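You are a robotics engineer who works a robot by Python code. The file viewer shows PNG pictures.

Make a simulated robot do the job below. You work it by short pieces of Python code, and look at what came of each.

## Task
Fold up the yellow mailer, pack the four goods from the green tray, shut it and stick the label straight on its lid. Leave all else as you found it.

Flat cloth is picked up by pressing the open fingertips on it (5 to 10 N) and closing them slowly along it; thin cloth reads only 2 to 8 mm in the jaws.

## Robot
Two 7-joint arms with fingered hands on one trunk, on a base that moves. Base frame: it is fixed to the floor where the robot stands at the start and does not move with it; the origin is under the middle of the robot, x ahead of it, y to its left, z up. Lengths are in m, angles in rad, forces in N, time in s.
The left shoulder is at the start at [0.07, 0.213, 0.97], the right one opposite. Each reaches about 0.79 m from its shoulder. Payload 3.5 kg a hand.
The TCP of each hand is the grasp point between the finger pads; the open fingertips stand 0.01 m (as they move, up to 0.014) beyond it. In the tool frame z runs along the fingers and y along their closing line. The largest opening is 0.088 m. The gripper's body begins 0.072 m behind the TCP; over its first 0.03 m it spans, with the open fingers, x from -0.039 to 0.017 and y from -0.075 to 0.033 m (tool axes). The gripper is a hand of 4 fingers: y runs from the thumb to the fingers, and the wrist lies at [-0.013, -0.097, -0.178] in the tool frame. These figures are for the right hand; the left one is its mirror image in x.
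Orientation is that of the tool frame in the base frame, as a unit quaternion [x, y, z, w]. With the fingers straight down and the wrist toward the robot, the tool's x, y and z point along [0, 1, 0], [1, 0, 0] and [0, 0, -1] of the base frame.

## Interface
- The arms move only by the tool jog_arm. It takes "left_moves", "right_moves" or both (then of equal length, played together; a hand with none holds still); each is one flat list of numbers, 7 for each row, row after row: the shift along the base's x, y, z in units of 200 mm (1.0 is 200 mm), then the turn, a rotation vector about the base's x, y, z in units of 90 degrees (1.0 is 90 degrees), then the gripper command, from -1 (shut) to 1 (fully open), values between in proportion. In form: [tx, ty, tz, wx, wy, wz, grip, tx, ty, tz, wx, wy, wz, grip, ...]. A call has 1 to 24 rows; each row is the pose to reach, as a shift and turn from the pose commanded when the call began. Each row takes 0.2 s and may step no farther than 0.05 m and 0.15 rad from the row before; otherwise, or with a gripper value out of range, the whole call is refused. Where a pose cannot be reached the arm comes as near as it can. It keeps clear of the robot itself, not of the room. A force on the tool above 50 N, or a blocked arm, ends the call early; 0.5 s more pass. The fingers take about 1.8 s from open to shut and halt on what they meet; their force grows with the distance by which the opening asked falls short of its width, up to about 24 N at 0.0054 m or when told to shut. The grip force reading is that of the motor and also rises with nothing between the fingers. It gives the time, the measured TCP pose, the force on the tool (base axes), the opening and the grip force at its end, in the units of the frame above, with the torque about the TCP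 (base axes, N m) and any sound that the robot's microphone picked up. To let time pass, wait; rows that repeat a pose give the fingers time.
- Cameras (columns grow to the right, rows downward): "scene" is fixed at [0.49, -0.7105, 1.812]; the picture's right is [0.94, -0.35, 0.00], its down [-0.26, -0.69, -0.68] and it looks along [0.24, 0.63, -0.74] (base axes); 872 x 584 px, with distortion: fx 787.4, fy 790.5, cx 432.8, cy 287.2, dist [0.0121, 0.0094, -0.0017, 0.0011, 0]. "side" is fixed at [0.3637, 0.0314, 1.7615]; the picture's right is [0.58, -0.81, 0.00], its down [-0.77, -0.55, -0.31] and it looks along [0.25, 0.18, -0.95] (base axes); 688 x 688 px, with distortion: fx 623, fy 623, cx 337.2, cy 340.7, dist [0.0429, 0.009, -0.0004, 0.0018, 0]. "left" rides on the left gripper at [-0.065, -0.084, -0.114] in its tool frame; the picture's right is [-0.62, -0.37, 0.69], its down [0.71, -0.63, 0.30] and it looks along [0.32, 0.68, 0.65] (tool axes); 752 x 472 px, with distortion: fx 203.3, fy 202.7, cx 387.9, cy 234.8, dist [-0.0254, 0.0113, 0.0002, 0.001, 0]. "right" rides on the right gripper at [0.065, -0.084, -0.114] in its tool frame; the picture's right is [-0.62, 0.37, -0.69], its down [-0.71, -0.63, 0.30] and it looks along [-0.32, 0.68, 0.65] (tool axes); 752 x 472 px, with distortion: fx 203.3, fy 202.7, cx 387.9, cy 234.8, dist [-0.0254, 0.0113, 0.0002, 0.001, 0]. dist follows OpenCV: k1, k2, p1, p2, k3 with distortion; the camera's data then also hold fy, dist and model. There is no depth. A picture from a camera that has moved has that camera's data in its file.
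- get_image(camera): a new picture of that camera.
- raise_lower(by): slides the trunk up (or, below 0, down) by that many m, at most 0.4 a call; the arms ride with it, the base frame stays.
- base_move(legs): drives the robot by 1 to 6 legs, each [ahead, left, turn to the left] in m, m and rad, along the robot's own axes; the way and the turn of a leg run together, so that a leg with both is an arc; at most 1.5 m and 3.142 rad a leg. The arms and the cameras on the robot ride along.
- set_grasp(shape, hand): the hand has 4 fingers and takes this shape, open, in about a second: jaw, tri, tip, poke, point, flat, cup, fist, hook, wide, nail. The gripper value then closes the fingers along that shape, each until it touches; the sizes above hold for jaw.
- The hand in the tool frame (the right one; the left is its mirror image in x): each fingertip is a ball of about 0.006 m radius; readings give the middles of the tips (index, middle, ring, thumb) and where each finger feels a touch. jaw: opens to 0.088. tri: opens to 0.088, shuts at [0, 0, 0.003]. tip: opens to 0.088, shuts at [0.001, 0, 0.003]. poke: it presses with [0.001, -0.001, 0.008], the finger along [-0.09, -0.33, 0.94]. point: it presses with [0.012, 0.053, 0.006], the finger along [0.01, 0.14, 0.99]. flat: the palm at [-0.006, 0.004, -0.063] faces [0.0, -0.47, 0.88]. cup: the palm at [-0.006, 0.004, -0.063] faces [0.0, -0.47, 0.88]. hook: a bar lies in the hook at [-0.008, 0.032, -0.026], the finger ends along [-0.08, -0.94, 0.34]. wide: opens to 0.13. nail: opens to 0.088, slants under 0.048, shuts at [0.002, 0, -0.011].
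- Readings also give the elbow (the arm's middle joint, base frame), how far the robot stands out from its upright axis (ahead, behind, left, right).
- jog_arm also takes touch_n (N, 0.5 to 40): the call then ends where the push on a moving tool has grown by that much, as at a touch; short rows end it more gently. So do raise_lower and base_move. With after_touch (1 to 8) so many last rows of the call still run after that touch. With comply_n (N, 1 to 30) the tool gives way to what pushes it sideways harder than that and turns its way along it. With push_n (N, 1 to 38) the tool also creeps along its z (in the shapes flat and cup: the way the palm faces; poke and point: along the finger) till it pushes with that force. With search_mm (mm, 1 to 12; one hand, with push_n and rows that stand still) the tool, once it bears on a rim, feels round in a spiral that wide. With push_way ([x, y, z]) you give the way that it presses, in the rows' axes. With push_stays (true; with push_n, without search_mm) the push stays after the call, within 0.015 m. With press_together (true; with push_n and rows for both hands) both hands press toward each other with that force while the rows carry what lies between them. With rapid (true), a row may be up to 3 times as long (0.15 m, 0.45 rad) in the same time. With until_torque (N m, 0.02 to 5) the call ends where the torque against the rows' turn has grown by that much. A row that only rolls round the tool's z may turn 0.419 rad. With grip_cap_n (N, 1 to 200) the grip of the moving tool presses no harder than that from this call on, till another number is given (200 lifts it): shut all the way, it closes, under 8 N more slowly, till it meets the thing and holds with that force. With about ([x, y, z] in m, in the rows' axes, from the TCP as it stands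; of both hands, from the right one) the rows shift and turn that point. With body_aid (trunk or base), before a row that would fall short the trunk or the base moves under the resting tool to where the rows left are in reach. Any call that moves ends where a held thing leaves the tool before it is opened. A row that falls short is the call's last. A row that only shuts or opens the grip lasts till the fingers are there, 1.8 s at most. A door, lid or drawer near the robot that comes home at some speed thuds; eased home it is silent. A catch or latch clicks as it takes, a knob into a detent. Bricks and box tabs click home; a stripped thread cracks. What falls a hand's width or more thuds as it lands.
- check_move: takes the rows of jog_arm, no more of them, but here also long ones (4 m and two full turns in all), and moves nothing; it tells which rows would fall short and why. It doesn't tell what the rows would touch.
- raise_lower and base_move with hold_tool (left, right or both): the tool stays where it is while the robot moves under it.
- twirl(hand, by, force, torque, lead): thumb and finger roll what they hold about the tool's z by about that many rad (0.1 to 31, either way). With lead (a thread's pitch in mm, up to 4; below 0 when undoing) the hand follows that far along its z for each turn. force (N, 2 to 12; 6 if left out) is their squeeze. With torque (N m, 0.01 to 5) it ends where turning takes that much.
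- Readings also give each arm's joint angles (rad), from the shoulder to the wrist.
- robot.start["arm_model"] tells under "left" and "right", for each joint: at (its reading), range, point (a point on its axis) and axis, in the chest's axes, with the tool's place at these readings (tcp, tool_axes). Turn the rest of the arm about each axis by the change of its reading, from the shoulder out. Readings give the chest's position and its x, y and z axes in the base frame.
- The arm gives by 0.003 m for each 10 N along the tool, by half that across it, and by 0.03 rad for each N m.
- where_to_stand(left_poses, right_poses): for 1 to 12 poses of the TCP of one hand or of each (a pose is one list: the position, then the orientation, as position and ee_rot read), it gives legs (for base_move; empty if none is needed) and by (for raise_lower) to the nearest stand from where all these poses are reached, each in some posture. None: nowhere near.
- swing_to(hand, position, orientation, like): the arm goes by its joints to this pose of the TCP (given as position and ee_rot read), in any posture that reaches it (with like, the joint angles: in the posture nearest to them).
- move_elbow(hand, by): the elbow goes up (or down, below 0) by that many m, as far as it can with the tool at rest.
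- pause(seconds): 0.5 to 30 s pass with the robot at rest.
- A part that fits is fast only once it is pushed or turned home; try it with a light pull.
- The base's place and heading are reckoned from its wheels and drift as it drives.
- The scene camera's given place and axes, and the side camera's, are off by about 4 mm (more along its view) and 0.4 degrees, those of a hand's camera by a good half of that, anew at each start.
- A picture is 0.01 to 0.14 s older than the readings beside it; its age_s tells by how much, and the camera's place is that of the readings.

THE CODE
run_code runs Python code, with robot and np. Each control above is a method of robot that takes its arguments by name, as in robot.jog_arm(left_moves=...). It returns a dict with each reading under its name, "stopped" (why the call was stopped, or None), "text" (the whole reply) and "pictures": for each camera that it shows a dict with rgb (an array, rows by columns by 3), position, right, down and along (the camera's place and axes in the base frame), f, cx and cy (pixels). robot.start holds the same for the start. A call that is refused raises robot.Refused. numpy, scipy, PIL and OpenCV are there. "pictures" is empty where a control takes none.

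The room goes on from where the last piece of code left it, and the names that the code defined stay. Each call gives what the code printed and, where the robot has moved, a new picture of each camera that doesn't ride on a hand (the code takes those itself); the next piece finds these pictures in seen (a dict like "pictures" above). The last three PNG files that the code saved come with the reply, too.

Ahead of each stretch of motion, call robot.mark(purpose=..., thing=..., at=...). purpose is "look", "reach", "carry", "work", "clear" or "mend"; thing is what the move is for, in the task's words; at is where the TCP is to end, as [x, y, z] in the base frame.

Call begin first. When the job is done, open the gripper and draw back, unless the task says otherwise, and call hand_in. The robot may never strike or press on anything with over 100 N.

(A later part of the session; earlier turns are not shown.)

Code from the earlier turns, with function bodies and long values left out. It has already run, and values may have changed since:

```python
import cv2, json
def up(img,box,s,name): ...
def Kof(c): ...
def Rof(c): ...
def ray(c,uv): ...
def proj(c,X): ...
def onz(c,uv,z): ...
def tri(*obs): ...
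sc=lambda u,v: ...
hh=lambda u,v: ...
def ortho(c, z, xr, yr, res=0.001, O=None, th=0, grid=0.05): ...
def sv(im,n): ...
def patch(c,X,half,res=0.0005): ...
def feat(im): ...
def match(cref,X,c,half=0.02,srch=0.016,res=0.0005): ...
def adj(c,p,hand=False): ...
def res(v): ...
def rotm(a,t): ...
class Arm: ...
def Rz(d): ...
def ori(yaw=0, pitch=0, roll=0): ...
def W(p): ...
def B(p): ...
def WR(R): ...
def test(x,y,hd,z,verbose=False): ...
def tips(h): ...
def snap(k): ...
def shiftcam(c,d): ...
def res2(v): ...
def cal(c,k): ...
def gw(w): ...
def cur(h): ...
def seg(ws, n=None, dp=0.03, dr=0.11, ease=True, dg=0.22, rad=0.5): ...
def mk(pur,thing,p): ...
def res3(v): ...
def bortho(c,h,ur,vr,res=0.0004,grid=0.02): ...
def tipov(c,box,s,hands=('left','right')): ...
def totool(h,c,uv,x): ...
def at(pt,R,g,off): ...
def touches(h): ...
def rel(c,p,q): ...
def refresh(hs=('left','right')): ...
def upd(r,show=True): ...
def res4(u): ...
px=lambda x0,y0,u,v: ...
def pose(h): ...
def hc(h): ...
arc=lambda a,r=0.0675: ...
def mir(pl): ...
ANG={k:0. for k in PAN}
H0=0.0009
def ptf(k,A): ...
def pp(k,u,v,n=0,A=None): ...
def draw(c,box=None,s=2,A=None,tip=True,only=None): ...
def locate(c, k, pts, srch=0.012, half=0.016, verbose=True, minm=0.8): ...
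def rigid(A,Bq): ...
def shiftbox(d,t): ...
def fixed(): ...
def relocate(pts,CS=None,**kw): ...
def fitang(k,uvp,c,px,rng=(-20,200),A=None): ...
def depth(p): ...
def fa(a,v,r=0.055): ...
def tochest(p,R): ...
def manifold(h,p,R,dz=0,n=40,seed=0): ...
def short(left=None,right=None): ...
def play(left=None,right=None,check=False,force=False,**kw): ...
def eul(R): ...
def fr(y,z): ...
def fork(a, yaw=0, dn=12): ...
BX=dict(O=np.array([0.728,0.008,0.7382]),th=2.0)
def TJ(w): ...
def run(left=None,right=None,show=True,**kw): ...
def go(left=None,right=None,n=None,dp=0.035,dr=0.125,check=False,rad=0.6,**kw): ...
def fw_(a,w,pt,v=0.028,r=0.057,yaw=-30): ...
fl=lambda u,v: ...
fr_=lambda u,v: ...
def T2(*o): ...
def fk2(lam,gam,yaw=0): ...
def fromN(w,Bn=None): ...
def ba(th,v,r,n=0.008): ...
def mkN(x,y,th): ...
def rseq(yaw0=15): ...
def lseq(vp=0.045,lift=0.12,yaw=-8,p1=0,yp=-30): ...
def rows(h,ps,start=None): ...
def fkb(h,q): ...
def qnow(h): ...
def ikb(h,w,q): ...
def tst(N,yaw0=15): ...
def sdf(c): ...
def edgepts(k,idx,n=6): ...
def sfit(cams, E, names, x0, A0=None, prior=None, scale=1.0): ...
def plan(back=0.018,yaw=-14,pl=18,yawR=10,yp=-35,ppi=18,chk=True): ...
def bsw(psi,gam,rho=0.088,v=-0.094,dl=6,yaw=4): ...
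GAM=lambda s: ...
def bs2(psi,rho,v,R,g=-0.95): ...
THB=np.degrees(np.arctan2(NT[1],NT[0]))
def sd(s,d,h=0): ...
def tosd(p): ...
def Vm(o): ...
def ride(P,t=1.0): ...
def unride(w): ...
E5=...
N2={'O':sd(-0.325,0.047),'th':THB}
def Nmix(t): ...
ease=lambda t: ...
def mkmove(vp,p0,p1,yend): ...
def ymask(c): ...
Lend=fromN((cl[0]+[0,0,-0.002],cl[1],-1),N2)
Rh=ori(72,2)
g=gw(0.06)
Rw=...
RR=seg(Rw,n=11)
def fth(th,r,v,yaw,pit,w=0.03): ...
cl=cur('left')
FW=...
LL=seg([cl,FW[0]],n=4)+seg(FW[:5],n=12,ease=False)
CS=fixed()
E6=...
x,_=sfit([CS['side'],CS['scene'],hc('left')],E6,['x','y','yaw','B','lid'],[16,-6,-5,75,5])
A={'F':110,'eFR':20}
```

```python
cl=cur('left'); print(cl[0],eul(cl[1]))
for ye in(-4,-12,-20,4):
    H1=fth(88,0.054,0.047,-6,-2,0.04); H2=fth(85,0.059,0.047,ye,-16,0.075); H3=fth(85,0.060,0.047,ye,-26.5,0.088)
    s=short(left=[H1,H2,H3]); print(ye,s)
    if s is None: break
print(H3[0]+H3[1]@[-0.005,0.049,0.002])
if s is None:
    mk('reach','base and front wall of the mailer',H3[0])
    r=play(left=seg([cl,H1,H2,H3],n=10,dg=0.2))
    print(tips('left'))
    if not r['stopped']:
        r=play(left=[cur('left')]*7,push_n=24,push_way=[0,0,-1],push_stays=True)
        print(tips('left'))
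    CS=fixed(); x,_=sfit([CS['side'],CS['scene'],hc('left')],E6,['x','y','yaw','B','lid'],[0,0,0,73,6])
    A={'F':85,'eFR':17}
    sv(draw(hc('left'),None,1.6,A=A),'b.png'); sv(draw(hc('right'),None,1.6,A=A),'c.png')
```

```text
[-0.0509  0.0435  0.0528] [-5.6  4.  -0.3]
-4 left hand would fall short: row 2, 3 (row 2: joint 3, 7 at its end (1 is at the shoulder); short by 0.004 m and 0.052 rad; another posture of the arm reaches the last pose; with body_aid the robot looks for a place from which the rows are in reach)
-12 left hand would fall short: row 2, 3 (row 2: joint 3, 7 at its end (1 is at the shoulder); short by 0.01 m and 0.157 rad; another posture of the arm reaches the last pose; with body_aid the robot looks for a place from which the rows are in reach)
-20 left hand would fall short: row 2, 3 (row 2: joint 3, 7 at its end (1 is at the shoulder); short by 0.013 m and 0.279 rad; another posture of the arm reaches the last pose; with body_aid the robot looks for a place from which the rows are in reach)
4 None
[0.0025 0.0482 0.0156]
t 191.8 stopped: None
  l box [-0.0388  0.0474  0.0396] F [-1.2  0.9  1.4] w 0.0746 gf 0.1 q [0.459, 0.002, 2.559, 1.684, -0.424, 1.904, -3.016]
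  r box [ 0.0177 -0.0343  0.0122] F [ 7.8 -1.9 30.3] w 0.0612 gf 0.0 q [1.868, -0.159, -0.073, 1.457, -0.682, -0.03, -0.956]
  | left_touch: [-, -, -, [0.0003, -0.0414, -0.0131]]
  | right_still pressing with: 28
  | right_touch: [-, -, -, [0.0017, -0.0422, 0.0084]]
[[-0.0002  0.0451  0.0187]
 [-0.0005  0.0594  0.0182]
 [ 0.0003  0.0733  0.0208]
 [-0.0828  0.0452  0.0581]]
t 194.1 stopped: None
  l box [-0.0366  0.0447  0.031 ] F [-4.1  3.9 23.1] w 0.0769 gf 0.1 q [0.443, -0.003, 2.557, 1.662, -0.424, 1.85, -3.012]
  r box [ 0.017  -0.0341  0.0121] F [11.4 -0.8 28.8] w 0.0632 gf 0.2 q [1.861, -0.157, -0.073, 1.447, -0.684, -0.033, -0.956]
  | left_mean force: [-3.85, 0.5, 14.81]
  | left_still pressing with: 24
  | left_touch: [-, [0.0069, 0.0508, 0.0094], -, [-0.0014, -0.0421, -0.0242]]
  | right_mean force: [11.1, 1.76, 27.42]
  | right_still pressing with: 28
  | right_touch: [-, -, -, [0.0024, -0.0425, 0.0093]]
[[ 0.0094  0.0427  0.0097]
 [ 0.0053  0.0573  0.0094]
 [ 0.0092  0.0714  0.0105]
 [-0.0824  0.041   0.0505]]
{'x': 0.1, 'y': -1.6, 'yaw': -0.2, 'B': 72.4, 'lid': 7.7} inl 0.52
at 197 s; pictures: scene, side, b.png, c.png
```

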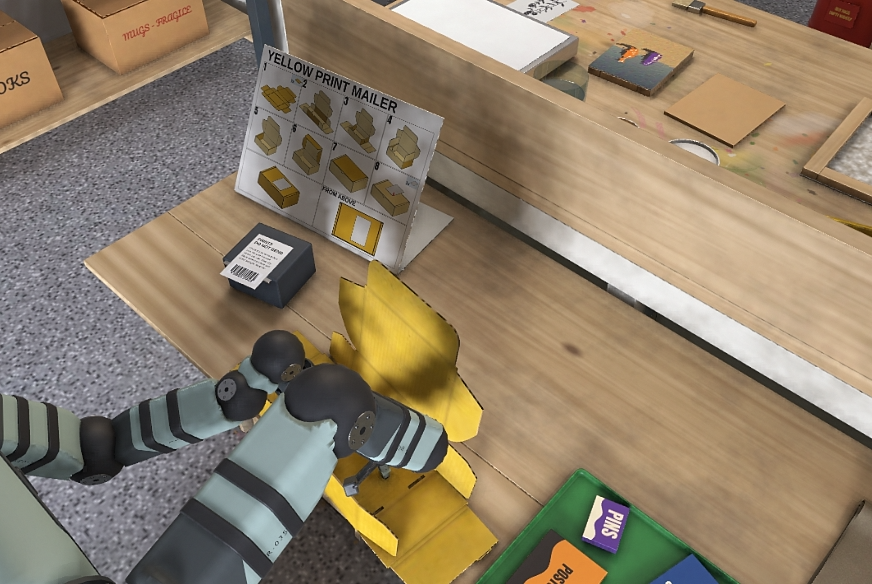

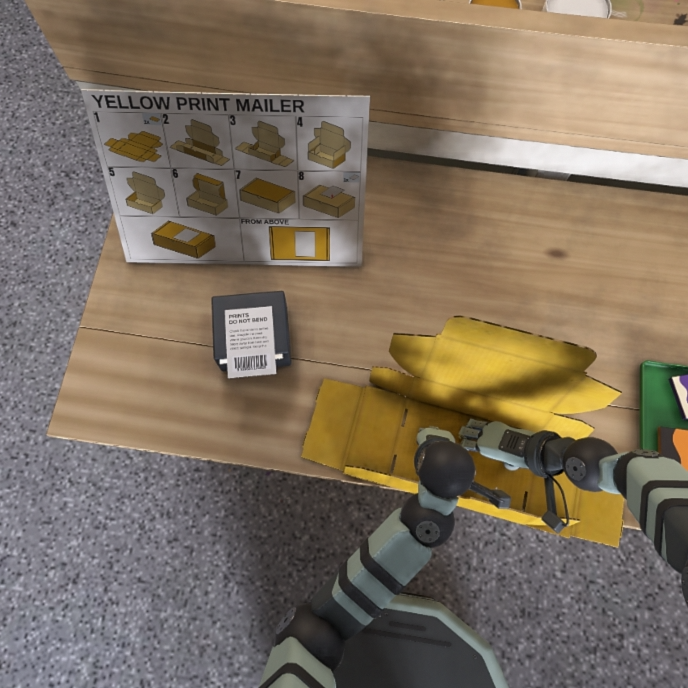

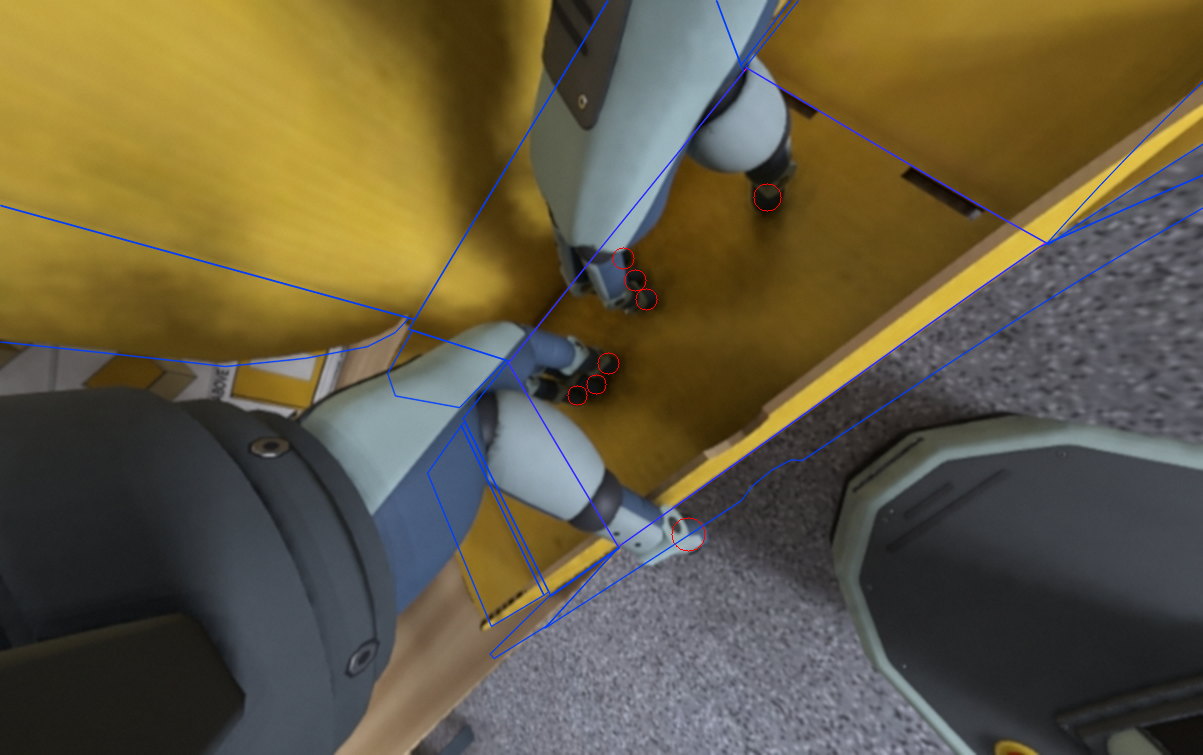

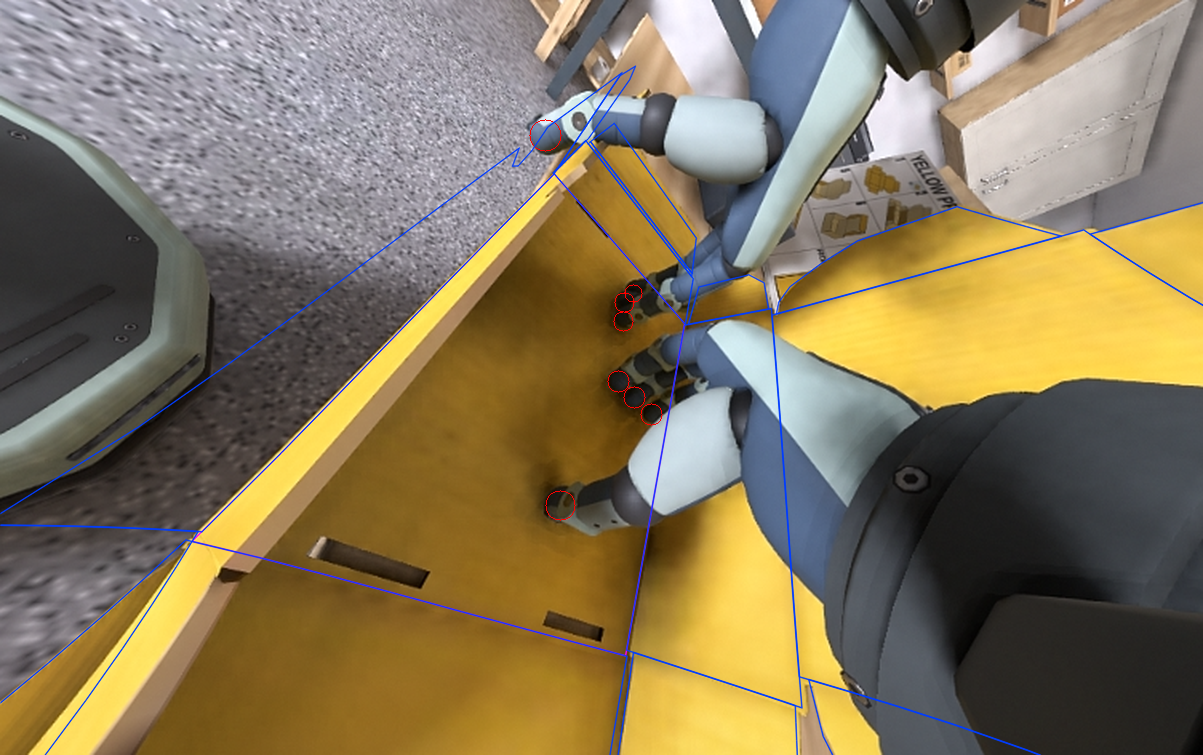

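```python
cl=cur('left')
ws=[(cl[0]+[-0.002,0,0.014],cl[1],1),(cl[0]+[-0.011,-0.002,0.017],cl[1],1),(cl[0]+[-0.018,-0.004,0.014],cl[1],1)]
r=play(left=ws); print(tips('left'))
r=play(left=[cur('left')]*6,push_n=24,push_way=[0,0,-1],push_stays=True); print(tips('left'))
A={'F':86,'eFR':17}
sv(draw(hc('left'),None,1.6,A=A),'b.png'); sv(draw(hc('right'),None,1.6,A=A),'c.png')
```

```text
t 200.1 stopped: None
  l box [-0.0561  0.0427  0.0342] F [-0.6  1.2  0.7] w 0.0779 gf 0.1 q [0.419, 0.028, 2.519, 1.745, -0.426, 1.915, -2.971]
  r box [ 0.0171 -0.0345  0.012 ] F [10.  -1.8 27.3] w 0.0584 gf 0.0 q [1.868, -0.157, -0.073, 1.459, -0.686, -0.03, -0.958]
  | left_touch: [-, -, -, [-0.0004, -0.0412, -0.0187]]
  | right_still pressing with: 28
  | right_touch: [-, -, -, [0.0025, -0.0409, 0.0083]]
[[-0.0105  0.0408  0.0118]
 [-0.0111  0.0549  0.0104]
 [-0.0108  0.0695  0.0126]
 [-0.099   0.0381  0.0525]]
t 203.5 stopped: None
  l box [-0.0535  0.0417  0.0297] F [-2.1  2.6 24.2] w 0.0761 gf 0.1 q [0.408, 0.033, 2.51, 1.74, -0.428, 1.868, -2.964]
  r box [ 0.0164 -0.0352  0.0115] F [ 8.5 -1.7 27.2] w 0.0607 gf 0.0 q [1.861, -0.155, -0.073, 1.45, -0.686, -0.033, -0.956]
  | left_mean force: [-2.23, 1.09, 17.79]
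  | left_still pressing with: 24
  | left_touch: [-, [0.0063, 0.0471, 0.0094], -, [-0.0018, -0.039, -0.0253]]
  | right_mean force: [8.47, 2.02, 27.07]
  | right_still pressing with: 28
  | right_touch: [-, -, -, [0.0002, -0.0406, 0.0097]]
[[-0.0072  0.0401  0.0089]
 [-0.0125  0.0554  0.0098]
 [-0.0077  0.0688  0.0098]
 [-0.097   0.037   0.0466]]
at 205 s; pictures: scene, side, b.png, c.png
```

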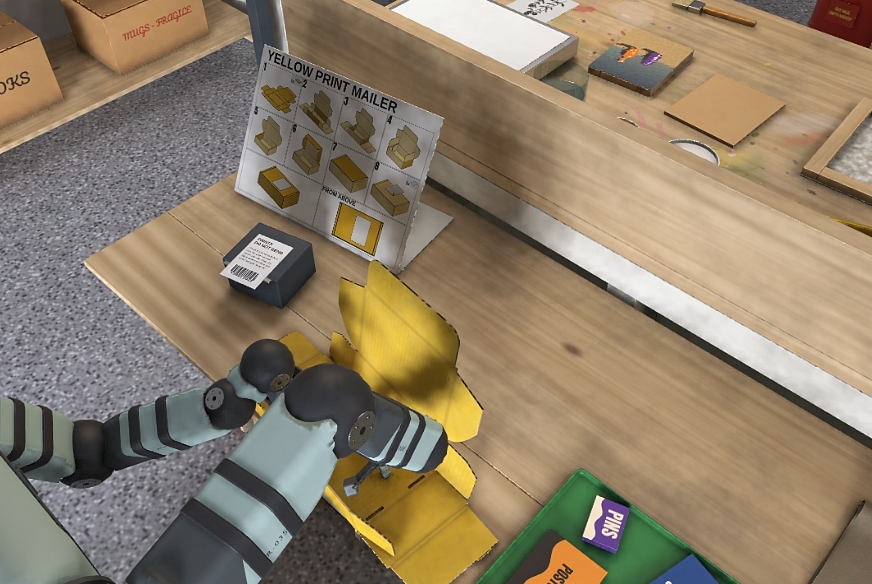

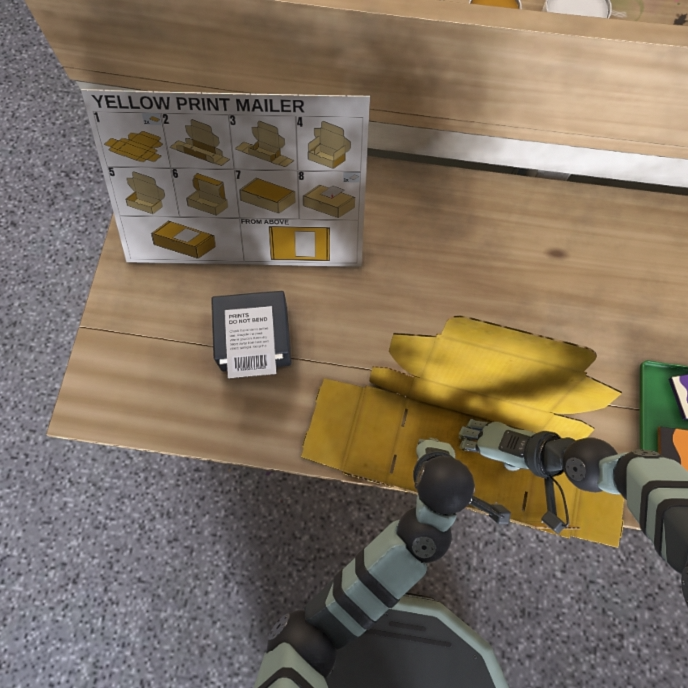

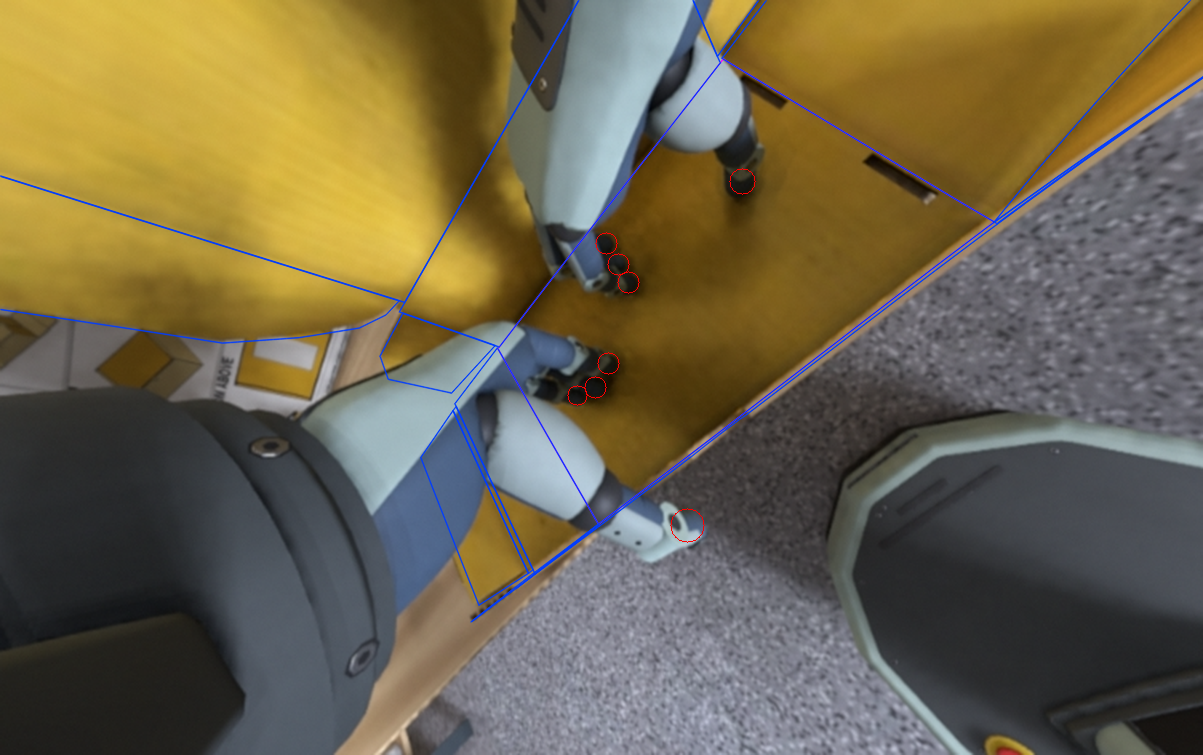

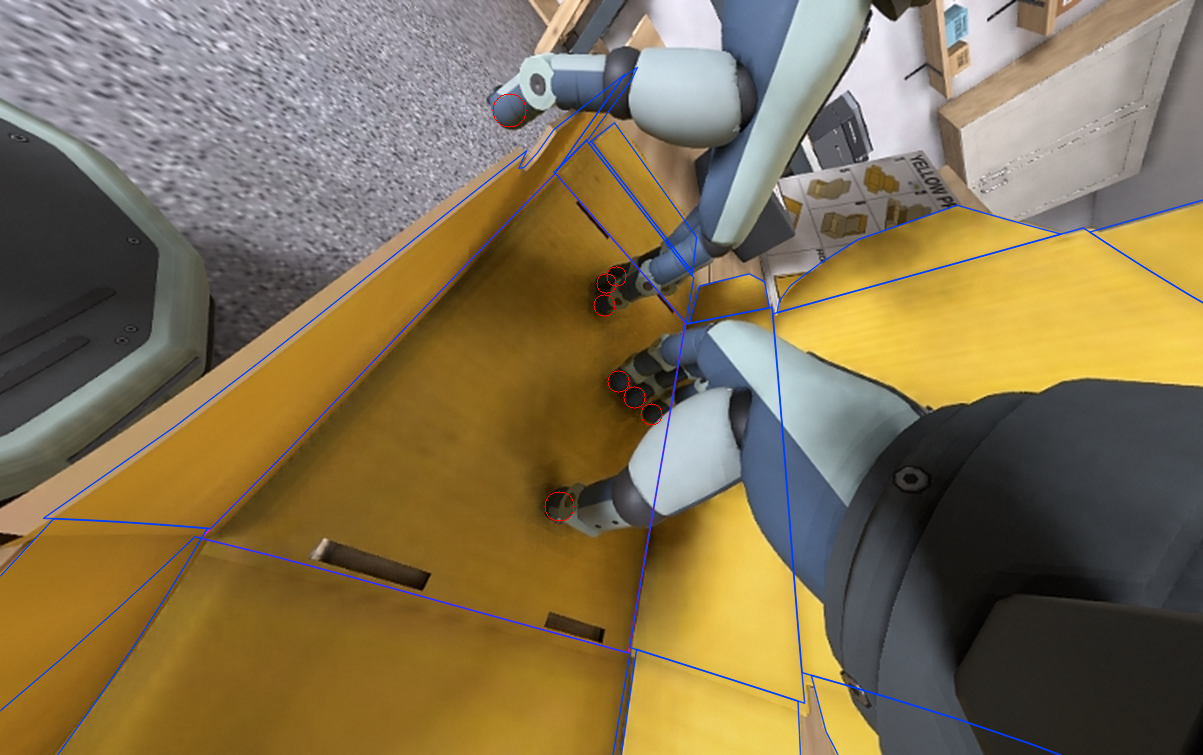

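```python
ANG.update(F=85.5,eFR=17,B=72.5,lid=7.5)
SPH=np.array([[.005,.006,.003,.0065],[-.009,.006,.003,.0065],[-.023,.006,0,.0065],[0,-.007,.003,.007]]+[[x,.017,-.012,.007] for x in(.005,-.009,-.023)]+[[0,-.016,-.011,.008]])
def earframe(k,eps,A=None):
    R,t=ptf(k,{**ANG,**(A or {}),k:eps}); su=-1 if k[1]=='F' else 1; sv_=1 if k[2]=='L' else -1
    return R@np.array([su*0.074,sv_*0.11,0])+t,R@[su,0,0],R@[0,sv_,0],-R[:,2]
def earpush(k,eps,R,r=0.052,t=0.046,gap=0.0,A=None,g=-0.95):
    P0,a,e,Nn=earframe(k,eps,A); S=SPH.copy(); c=np.array([-.007,.002,.002])
    if k[2]=='L': S[:,0]*=-1; c[0]*=-1
    d=((S[:,:3]-c)@R.T)@Nn-S[:,3]
    return (P0+a*t+e*r+Nn*(0.001+gap-d.min())-R@c,R,g)
cr=cur('right'); print(cr[0],eul(cr[1]))
Re=lambda e: ori(np.interp(e,[20,90,150],[70,78,82]),np.interp(e,[20,90,150],[12,20,14]))
arc=[earpush('eFR',e,Re(e)) for e in (17,35,55,75,95,115,135,154)]
s0=earpush('eFR',17,Re(17),gap=0.012)
Rw=[cr,(np.array([0.0,-0.06,0.085]),Re(17),-0.2),(np.array([-0.06,-0.13,0.105]),Re(17),-0.7),(s0[0]+[0,0,0.045],s0[1],-0.95),s0]
for w in Rw+arc: print(w[0])
print(short(right=Rw[1:]+arc))
```

```text
[ 0.0164 -0.0352  0.0115] [78.6  0.8 -1.4]
[ 0.0164 -0.0352  0.0115]
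[ 0.    -0.06   0.085]
[-0.06  -0.13   0.105]
[-0.109  -0.1716  0.0914]
[-0.109  -0.1716  0.0464]
[-0.0975 -0.1681  0.0473]
[-0.0779 -0.1685  0.0488]
[-0.0563 -0.1599  0.0504]
[-0.0397 -0.1422  0.0516]
[-0.0316 -0.1269  0.0522]
[-0.0285 -0.1097  0.0525]
[-0.032  -0.0908  0.0523]
[-0.0428 -0.0742  0.0515]
None
at 207 s; pictures: scene, side
```

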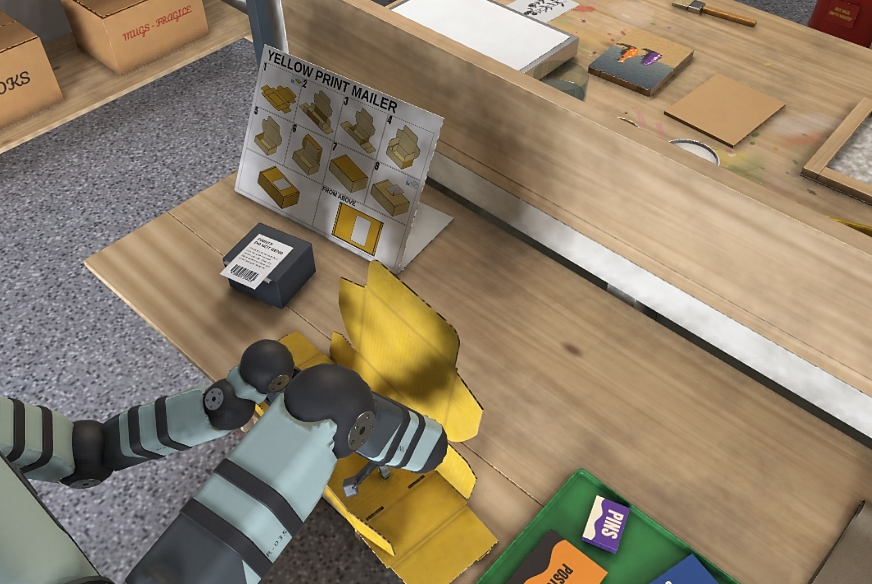

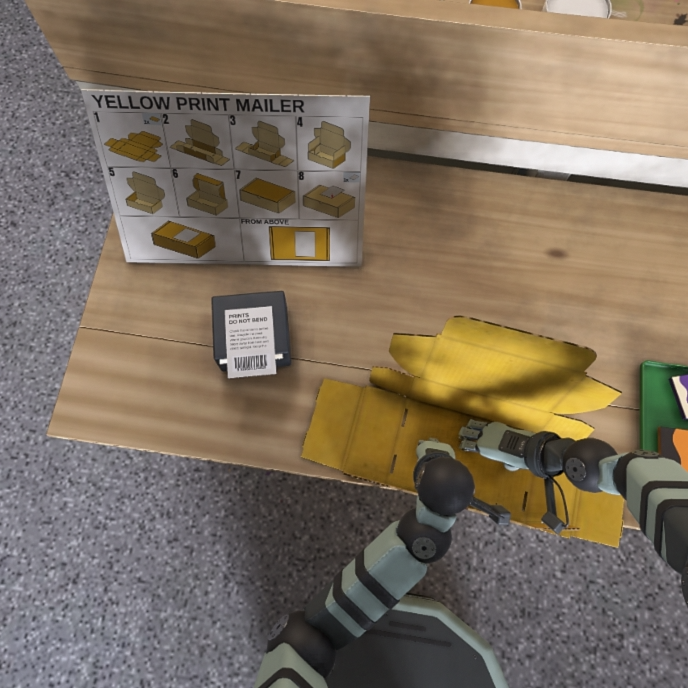

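```python
dz=np.array([0,0,0.012])
mk('reach','front right ear of the mailer',s0[0])
first=(cr[0]+[0,0,0.022],cr[1],cr[2])
RR=[first]+seg([first]+[(p+dz,R,g) for p,R,g in Rw[1:]],n=12,ease=False,dp=0.035)
r=play(right=RR); print(cur('right')[0]-s0[0],tips('right'))
CS=fixed()
sv(draw(CS['side'],(400,360,688,620),4),'a.png'); sv(draw(hc('left'),None,1.6),'b.png'); sv(draw(hc('right'),None,1.6),'c.png')
```

```text
t 211.5 stopped: None
  l box [-0.0547  0.0418  0.0308] F [-9.7  2.4 24.6] w 0.0775 gf 0.1 q [0.405, 0.04, 2.506, 1.754, -0.428, 1.874, -2.96]
  r box [-0.1186 -0.1713  0.0459] F [ 0.3 -0.6  1. ] w 0.003 gf 0.0 q [1.962, 0.307, -0.316, 2.176, -1.072, 0.148, -1.71]
  | left_still pressing with: 24
  | left_touch: [-, [0.0072, 0.0518, 0.0098], -, [-0.0021, -0.0388, -0.0247]]
[-0.0096  0.0003 -0.0005] [[-0.1205 -0.1625  0.0432]
 [-0.107  -0.1664  0.0434]
 [-0.0936 -0.1721  0.0471]
 [-0.1209 -0.1782  0.0418]]
at 214 s; pictures: scene, side, a.png, b.png, c.png
```

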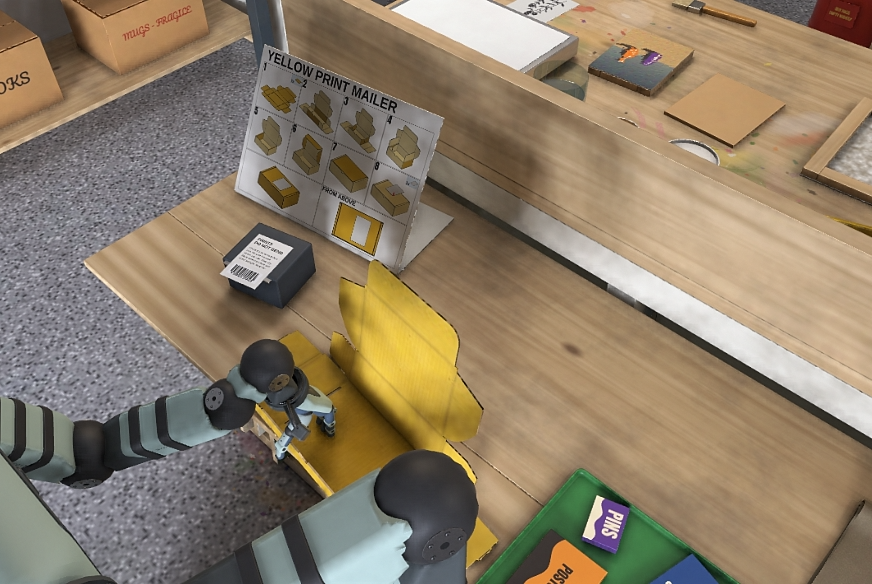

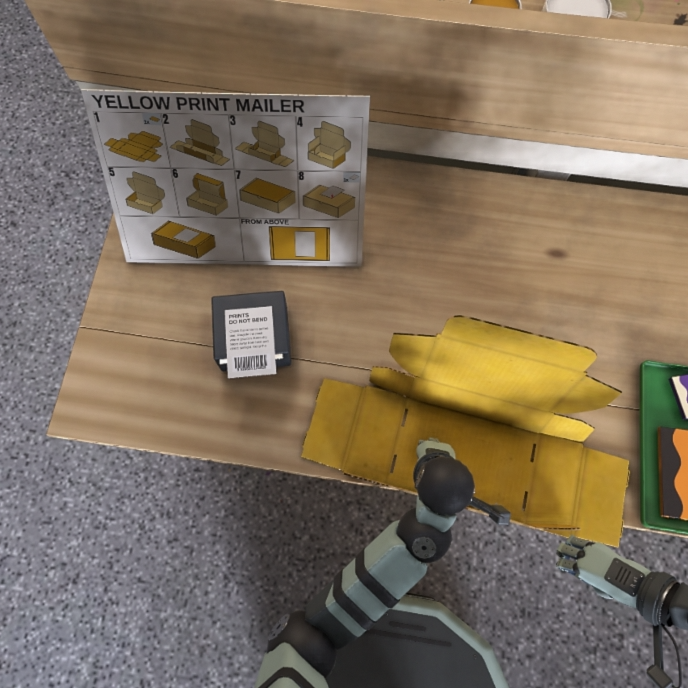

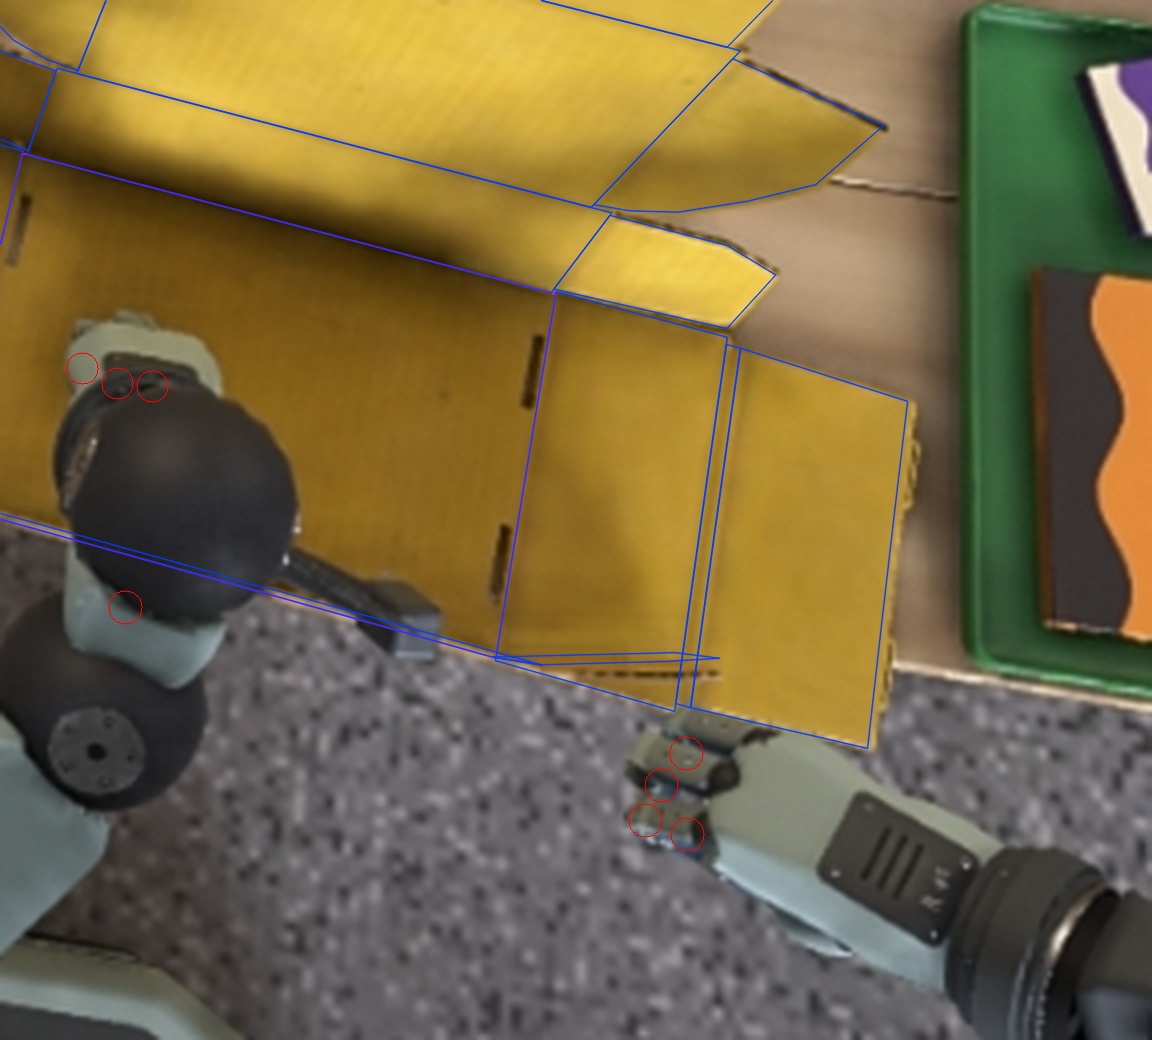

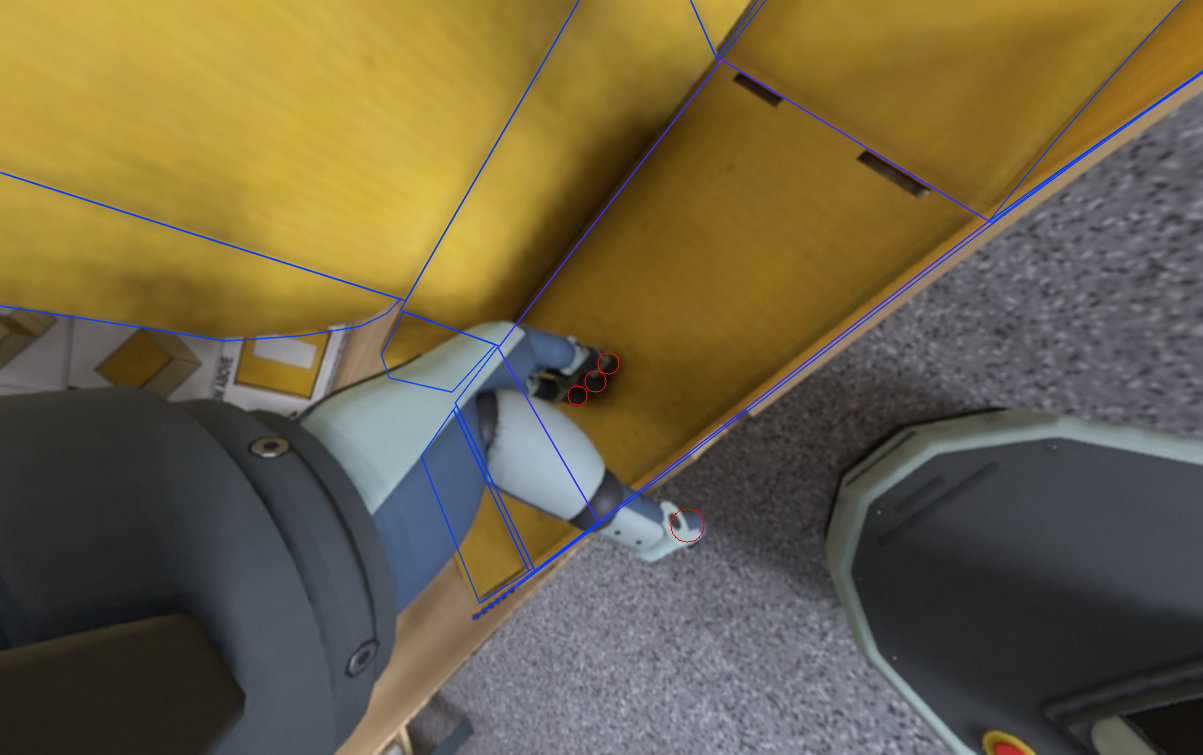

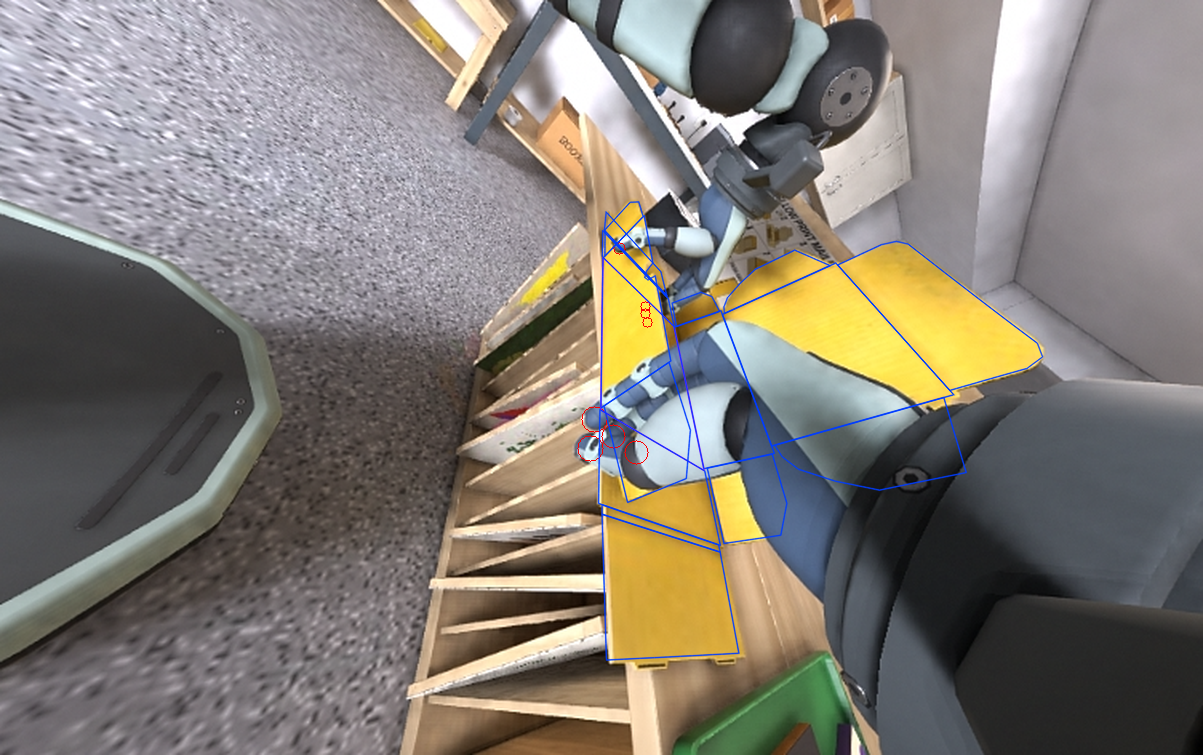

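```python
cl=cur('left')
r=play(left=[(cl[0]+[-0.002,0,0],cl[1],0.93)]+[(cl[0]+[-0.004,0,0],cl[1],0.88)]*3,push_n=25,push_way=[0,0,-1],push_stays=True)
print(tips('left'))
mk('work','front right ear of the mailer',arc[-1][0])
RR=seg([cur('right')]+arc,n=15)
r=play(right=RR+[RR[-1]]*3); print(tips('right'))
CS=fixed(); A={'eFR':152}
sv(draw(CS['side'],(400,360,688,620),4,A=A),'a.png'); sv(draw(hc('left'),None,1.6,A=A),'b.png'); sv(draw(hc('right'),None,1.6,A=A),'c.png')
```

```text
t 217.7 stopped: None
  l box [-0.0551  0.0411  0.0312] F [-4.6  1.6 23.8] w 0.0751 gf 0.1 q [0.401, 0.045, 2.498, 1.766, -0.428, 1.873, -2.951]
  r box [-0.1184 -0.1715  0.0451] F [-0.2 -0.6  0.6] w 0.0012 gf 0.0 q [1.962, 0.307, -0.318, 2.175, -1.072, 0.147, -1.709]
  | left_mean force: [-5.69, 1.19, 24.57]
  | left_still pressing with: 25
  | left_touch: [-, [0.0072, 0.0528, 0.0095], -, [-0.0021, -0.0394, -0.0252]]
  | right_mean force: [-0.07, 0.4, -0.02]
[[-0.0165  0.0394  0.0114]
 [-0.0098  0.0543  0.0096]
 [-0.0131  0.0675  0.013 ]
 [-0.096   0.0375  0.0472]]
t 224.1 stopped: None
  l box [-0.0536  0.0415  0.0288] F [ 5.   3.3 25.3] w 0.0741 gf 0.1 q [0.396, 0.045, 2.501, 1.77, -0.426, 1.857, -2.957]
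  r box [-0.0405 -0.0733  0.0505] F [ 0.8 -0.8 -0.1] w 0.0023 gf 0.1 q [1.943, 0.073, -0.105, 1.785, -0.949, 0.026, -1.344]
  | left_mean force: [3.08, 4.26, 24.9]
  | left_still pressing with: 25
  | left_touch: [-, [0.0076, 0.0494, 0.0091], -, [-0.002, -0.0377, -0.0283]]
  | right_mean force: [0.64, -0.05, 0.15]
  | right_touch: [[0.0109, 0.0141, -0.0046], -, -, -]
[[-0.0443 -0.0657  0.0491]
 [-0.0303 -0.0675  0.0496]
 [-0.0165 -0.0692  0.0525]
 [-0.0422 -0.0805  0.0462]]
at 227 s; pictures: scene, side, a.png, b.png, c.png
```

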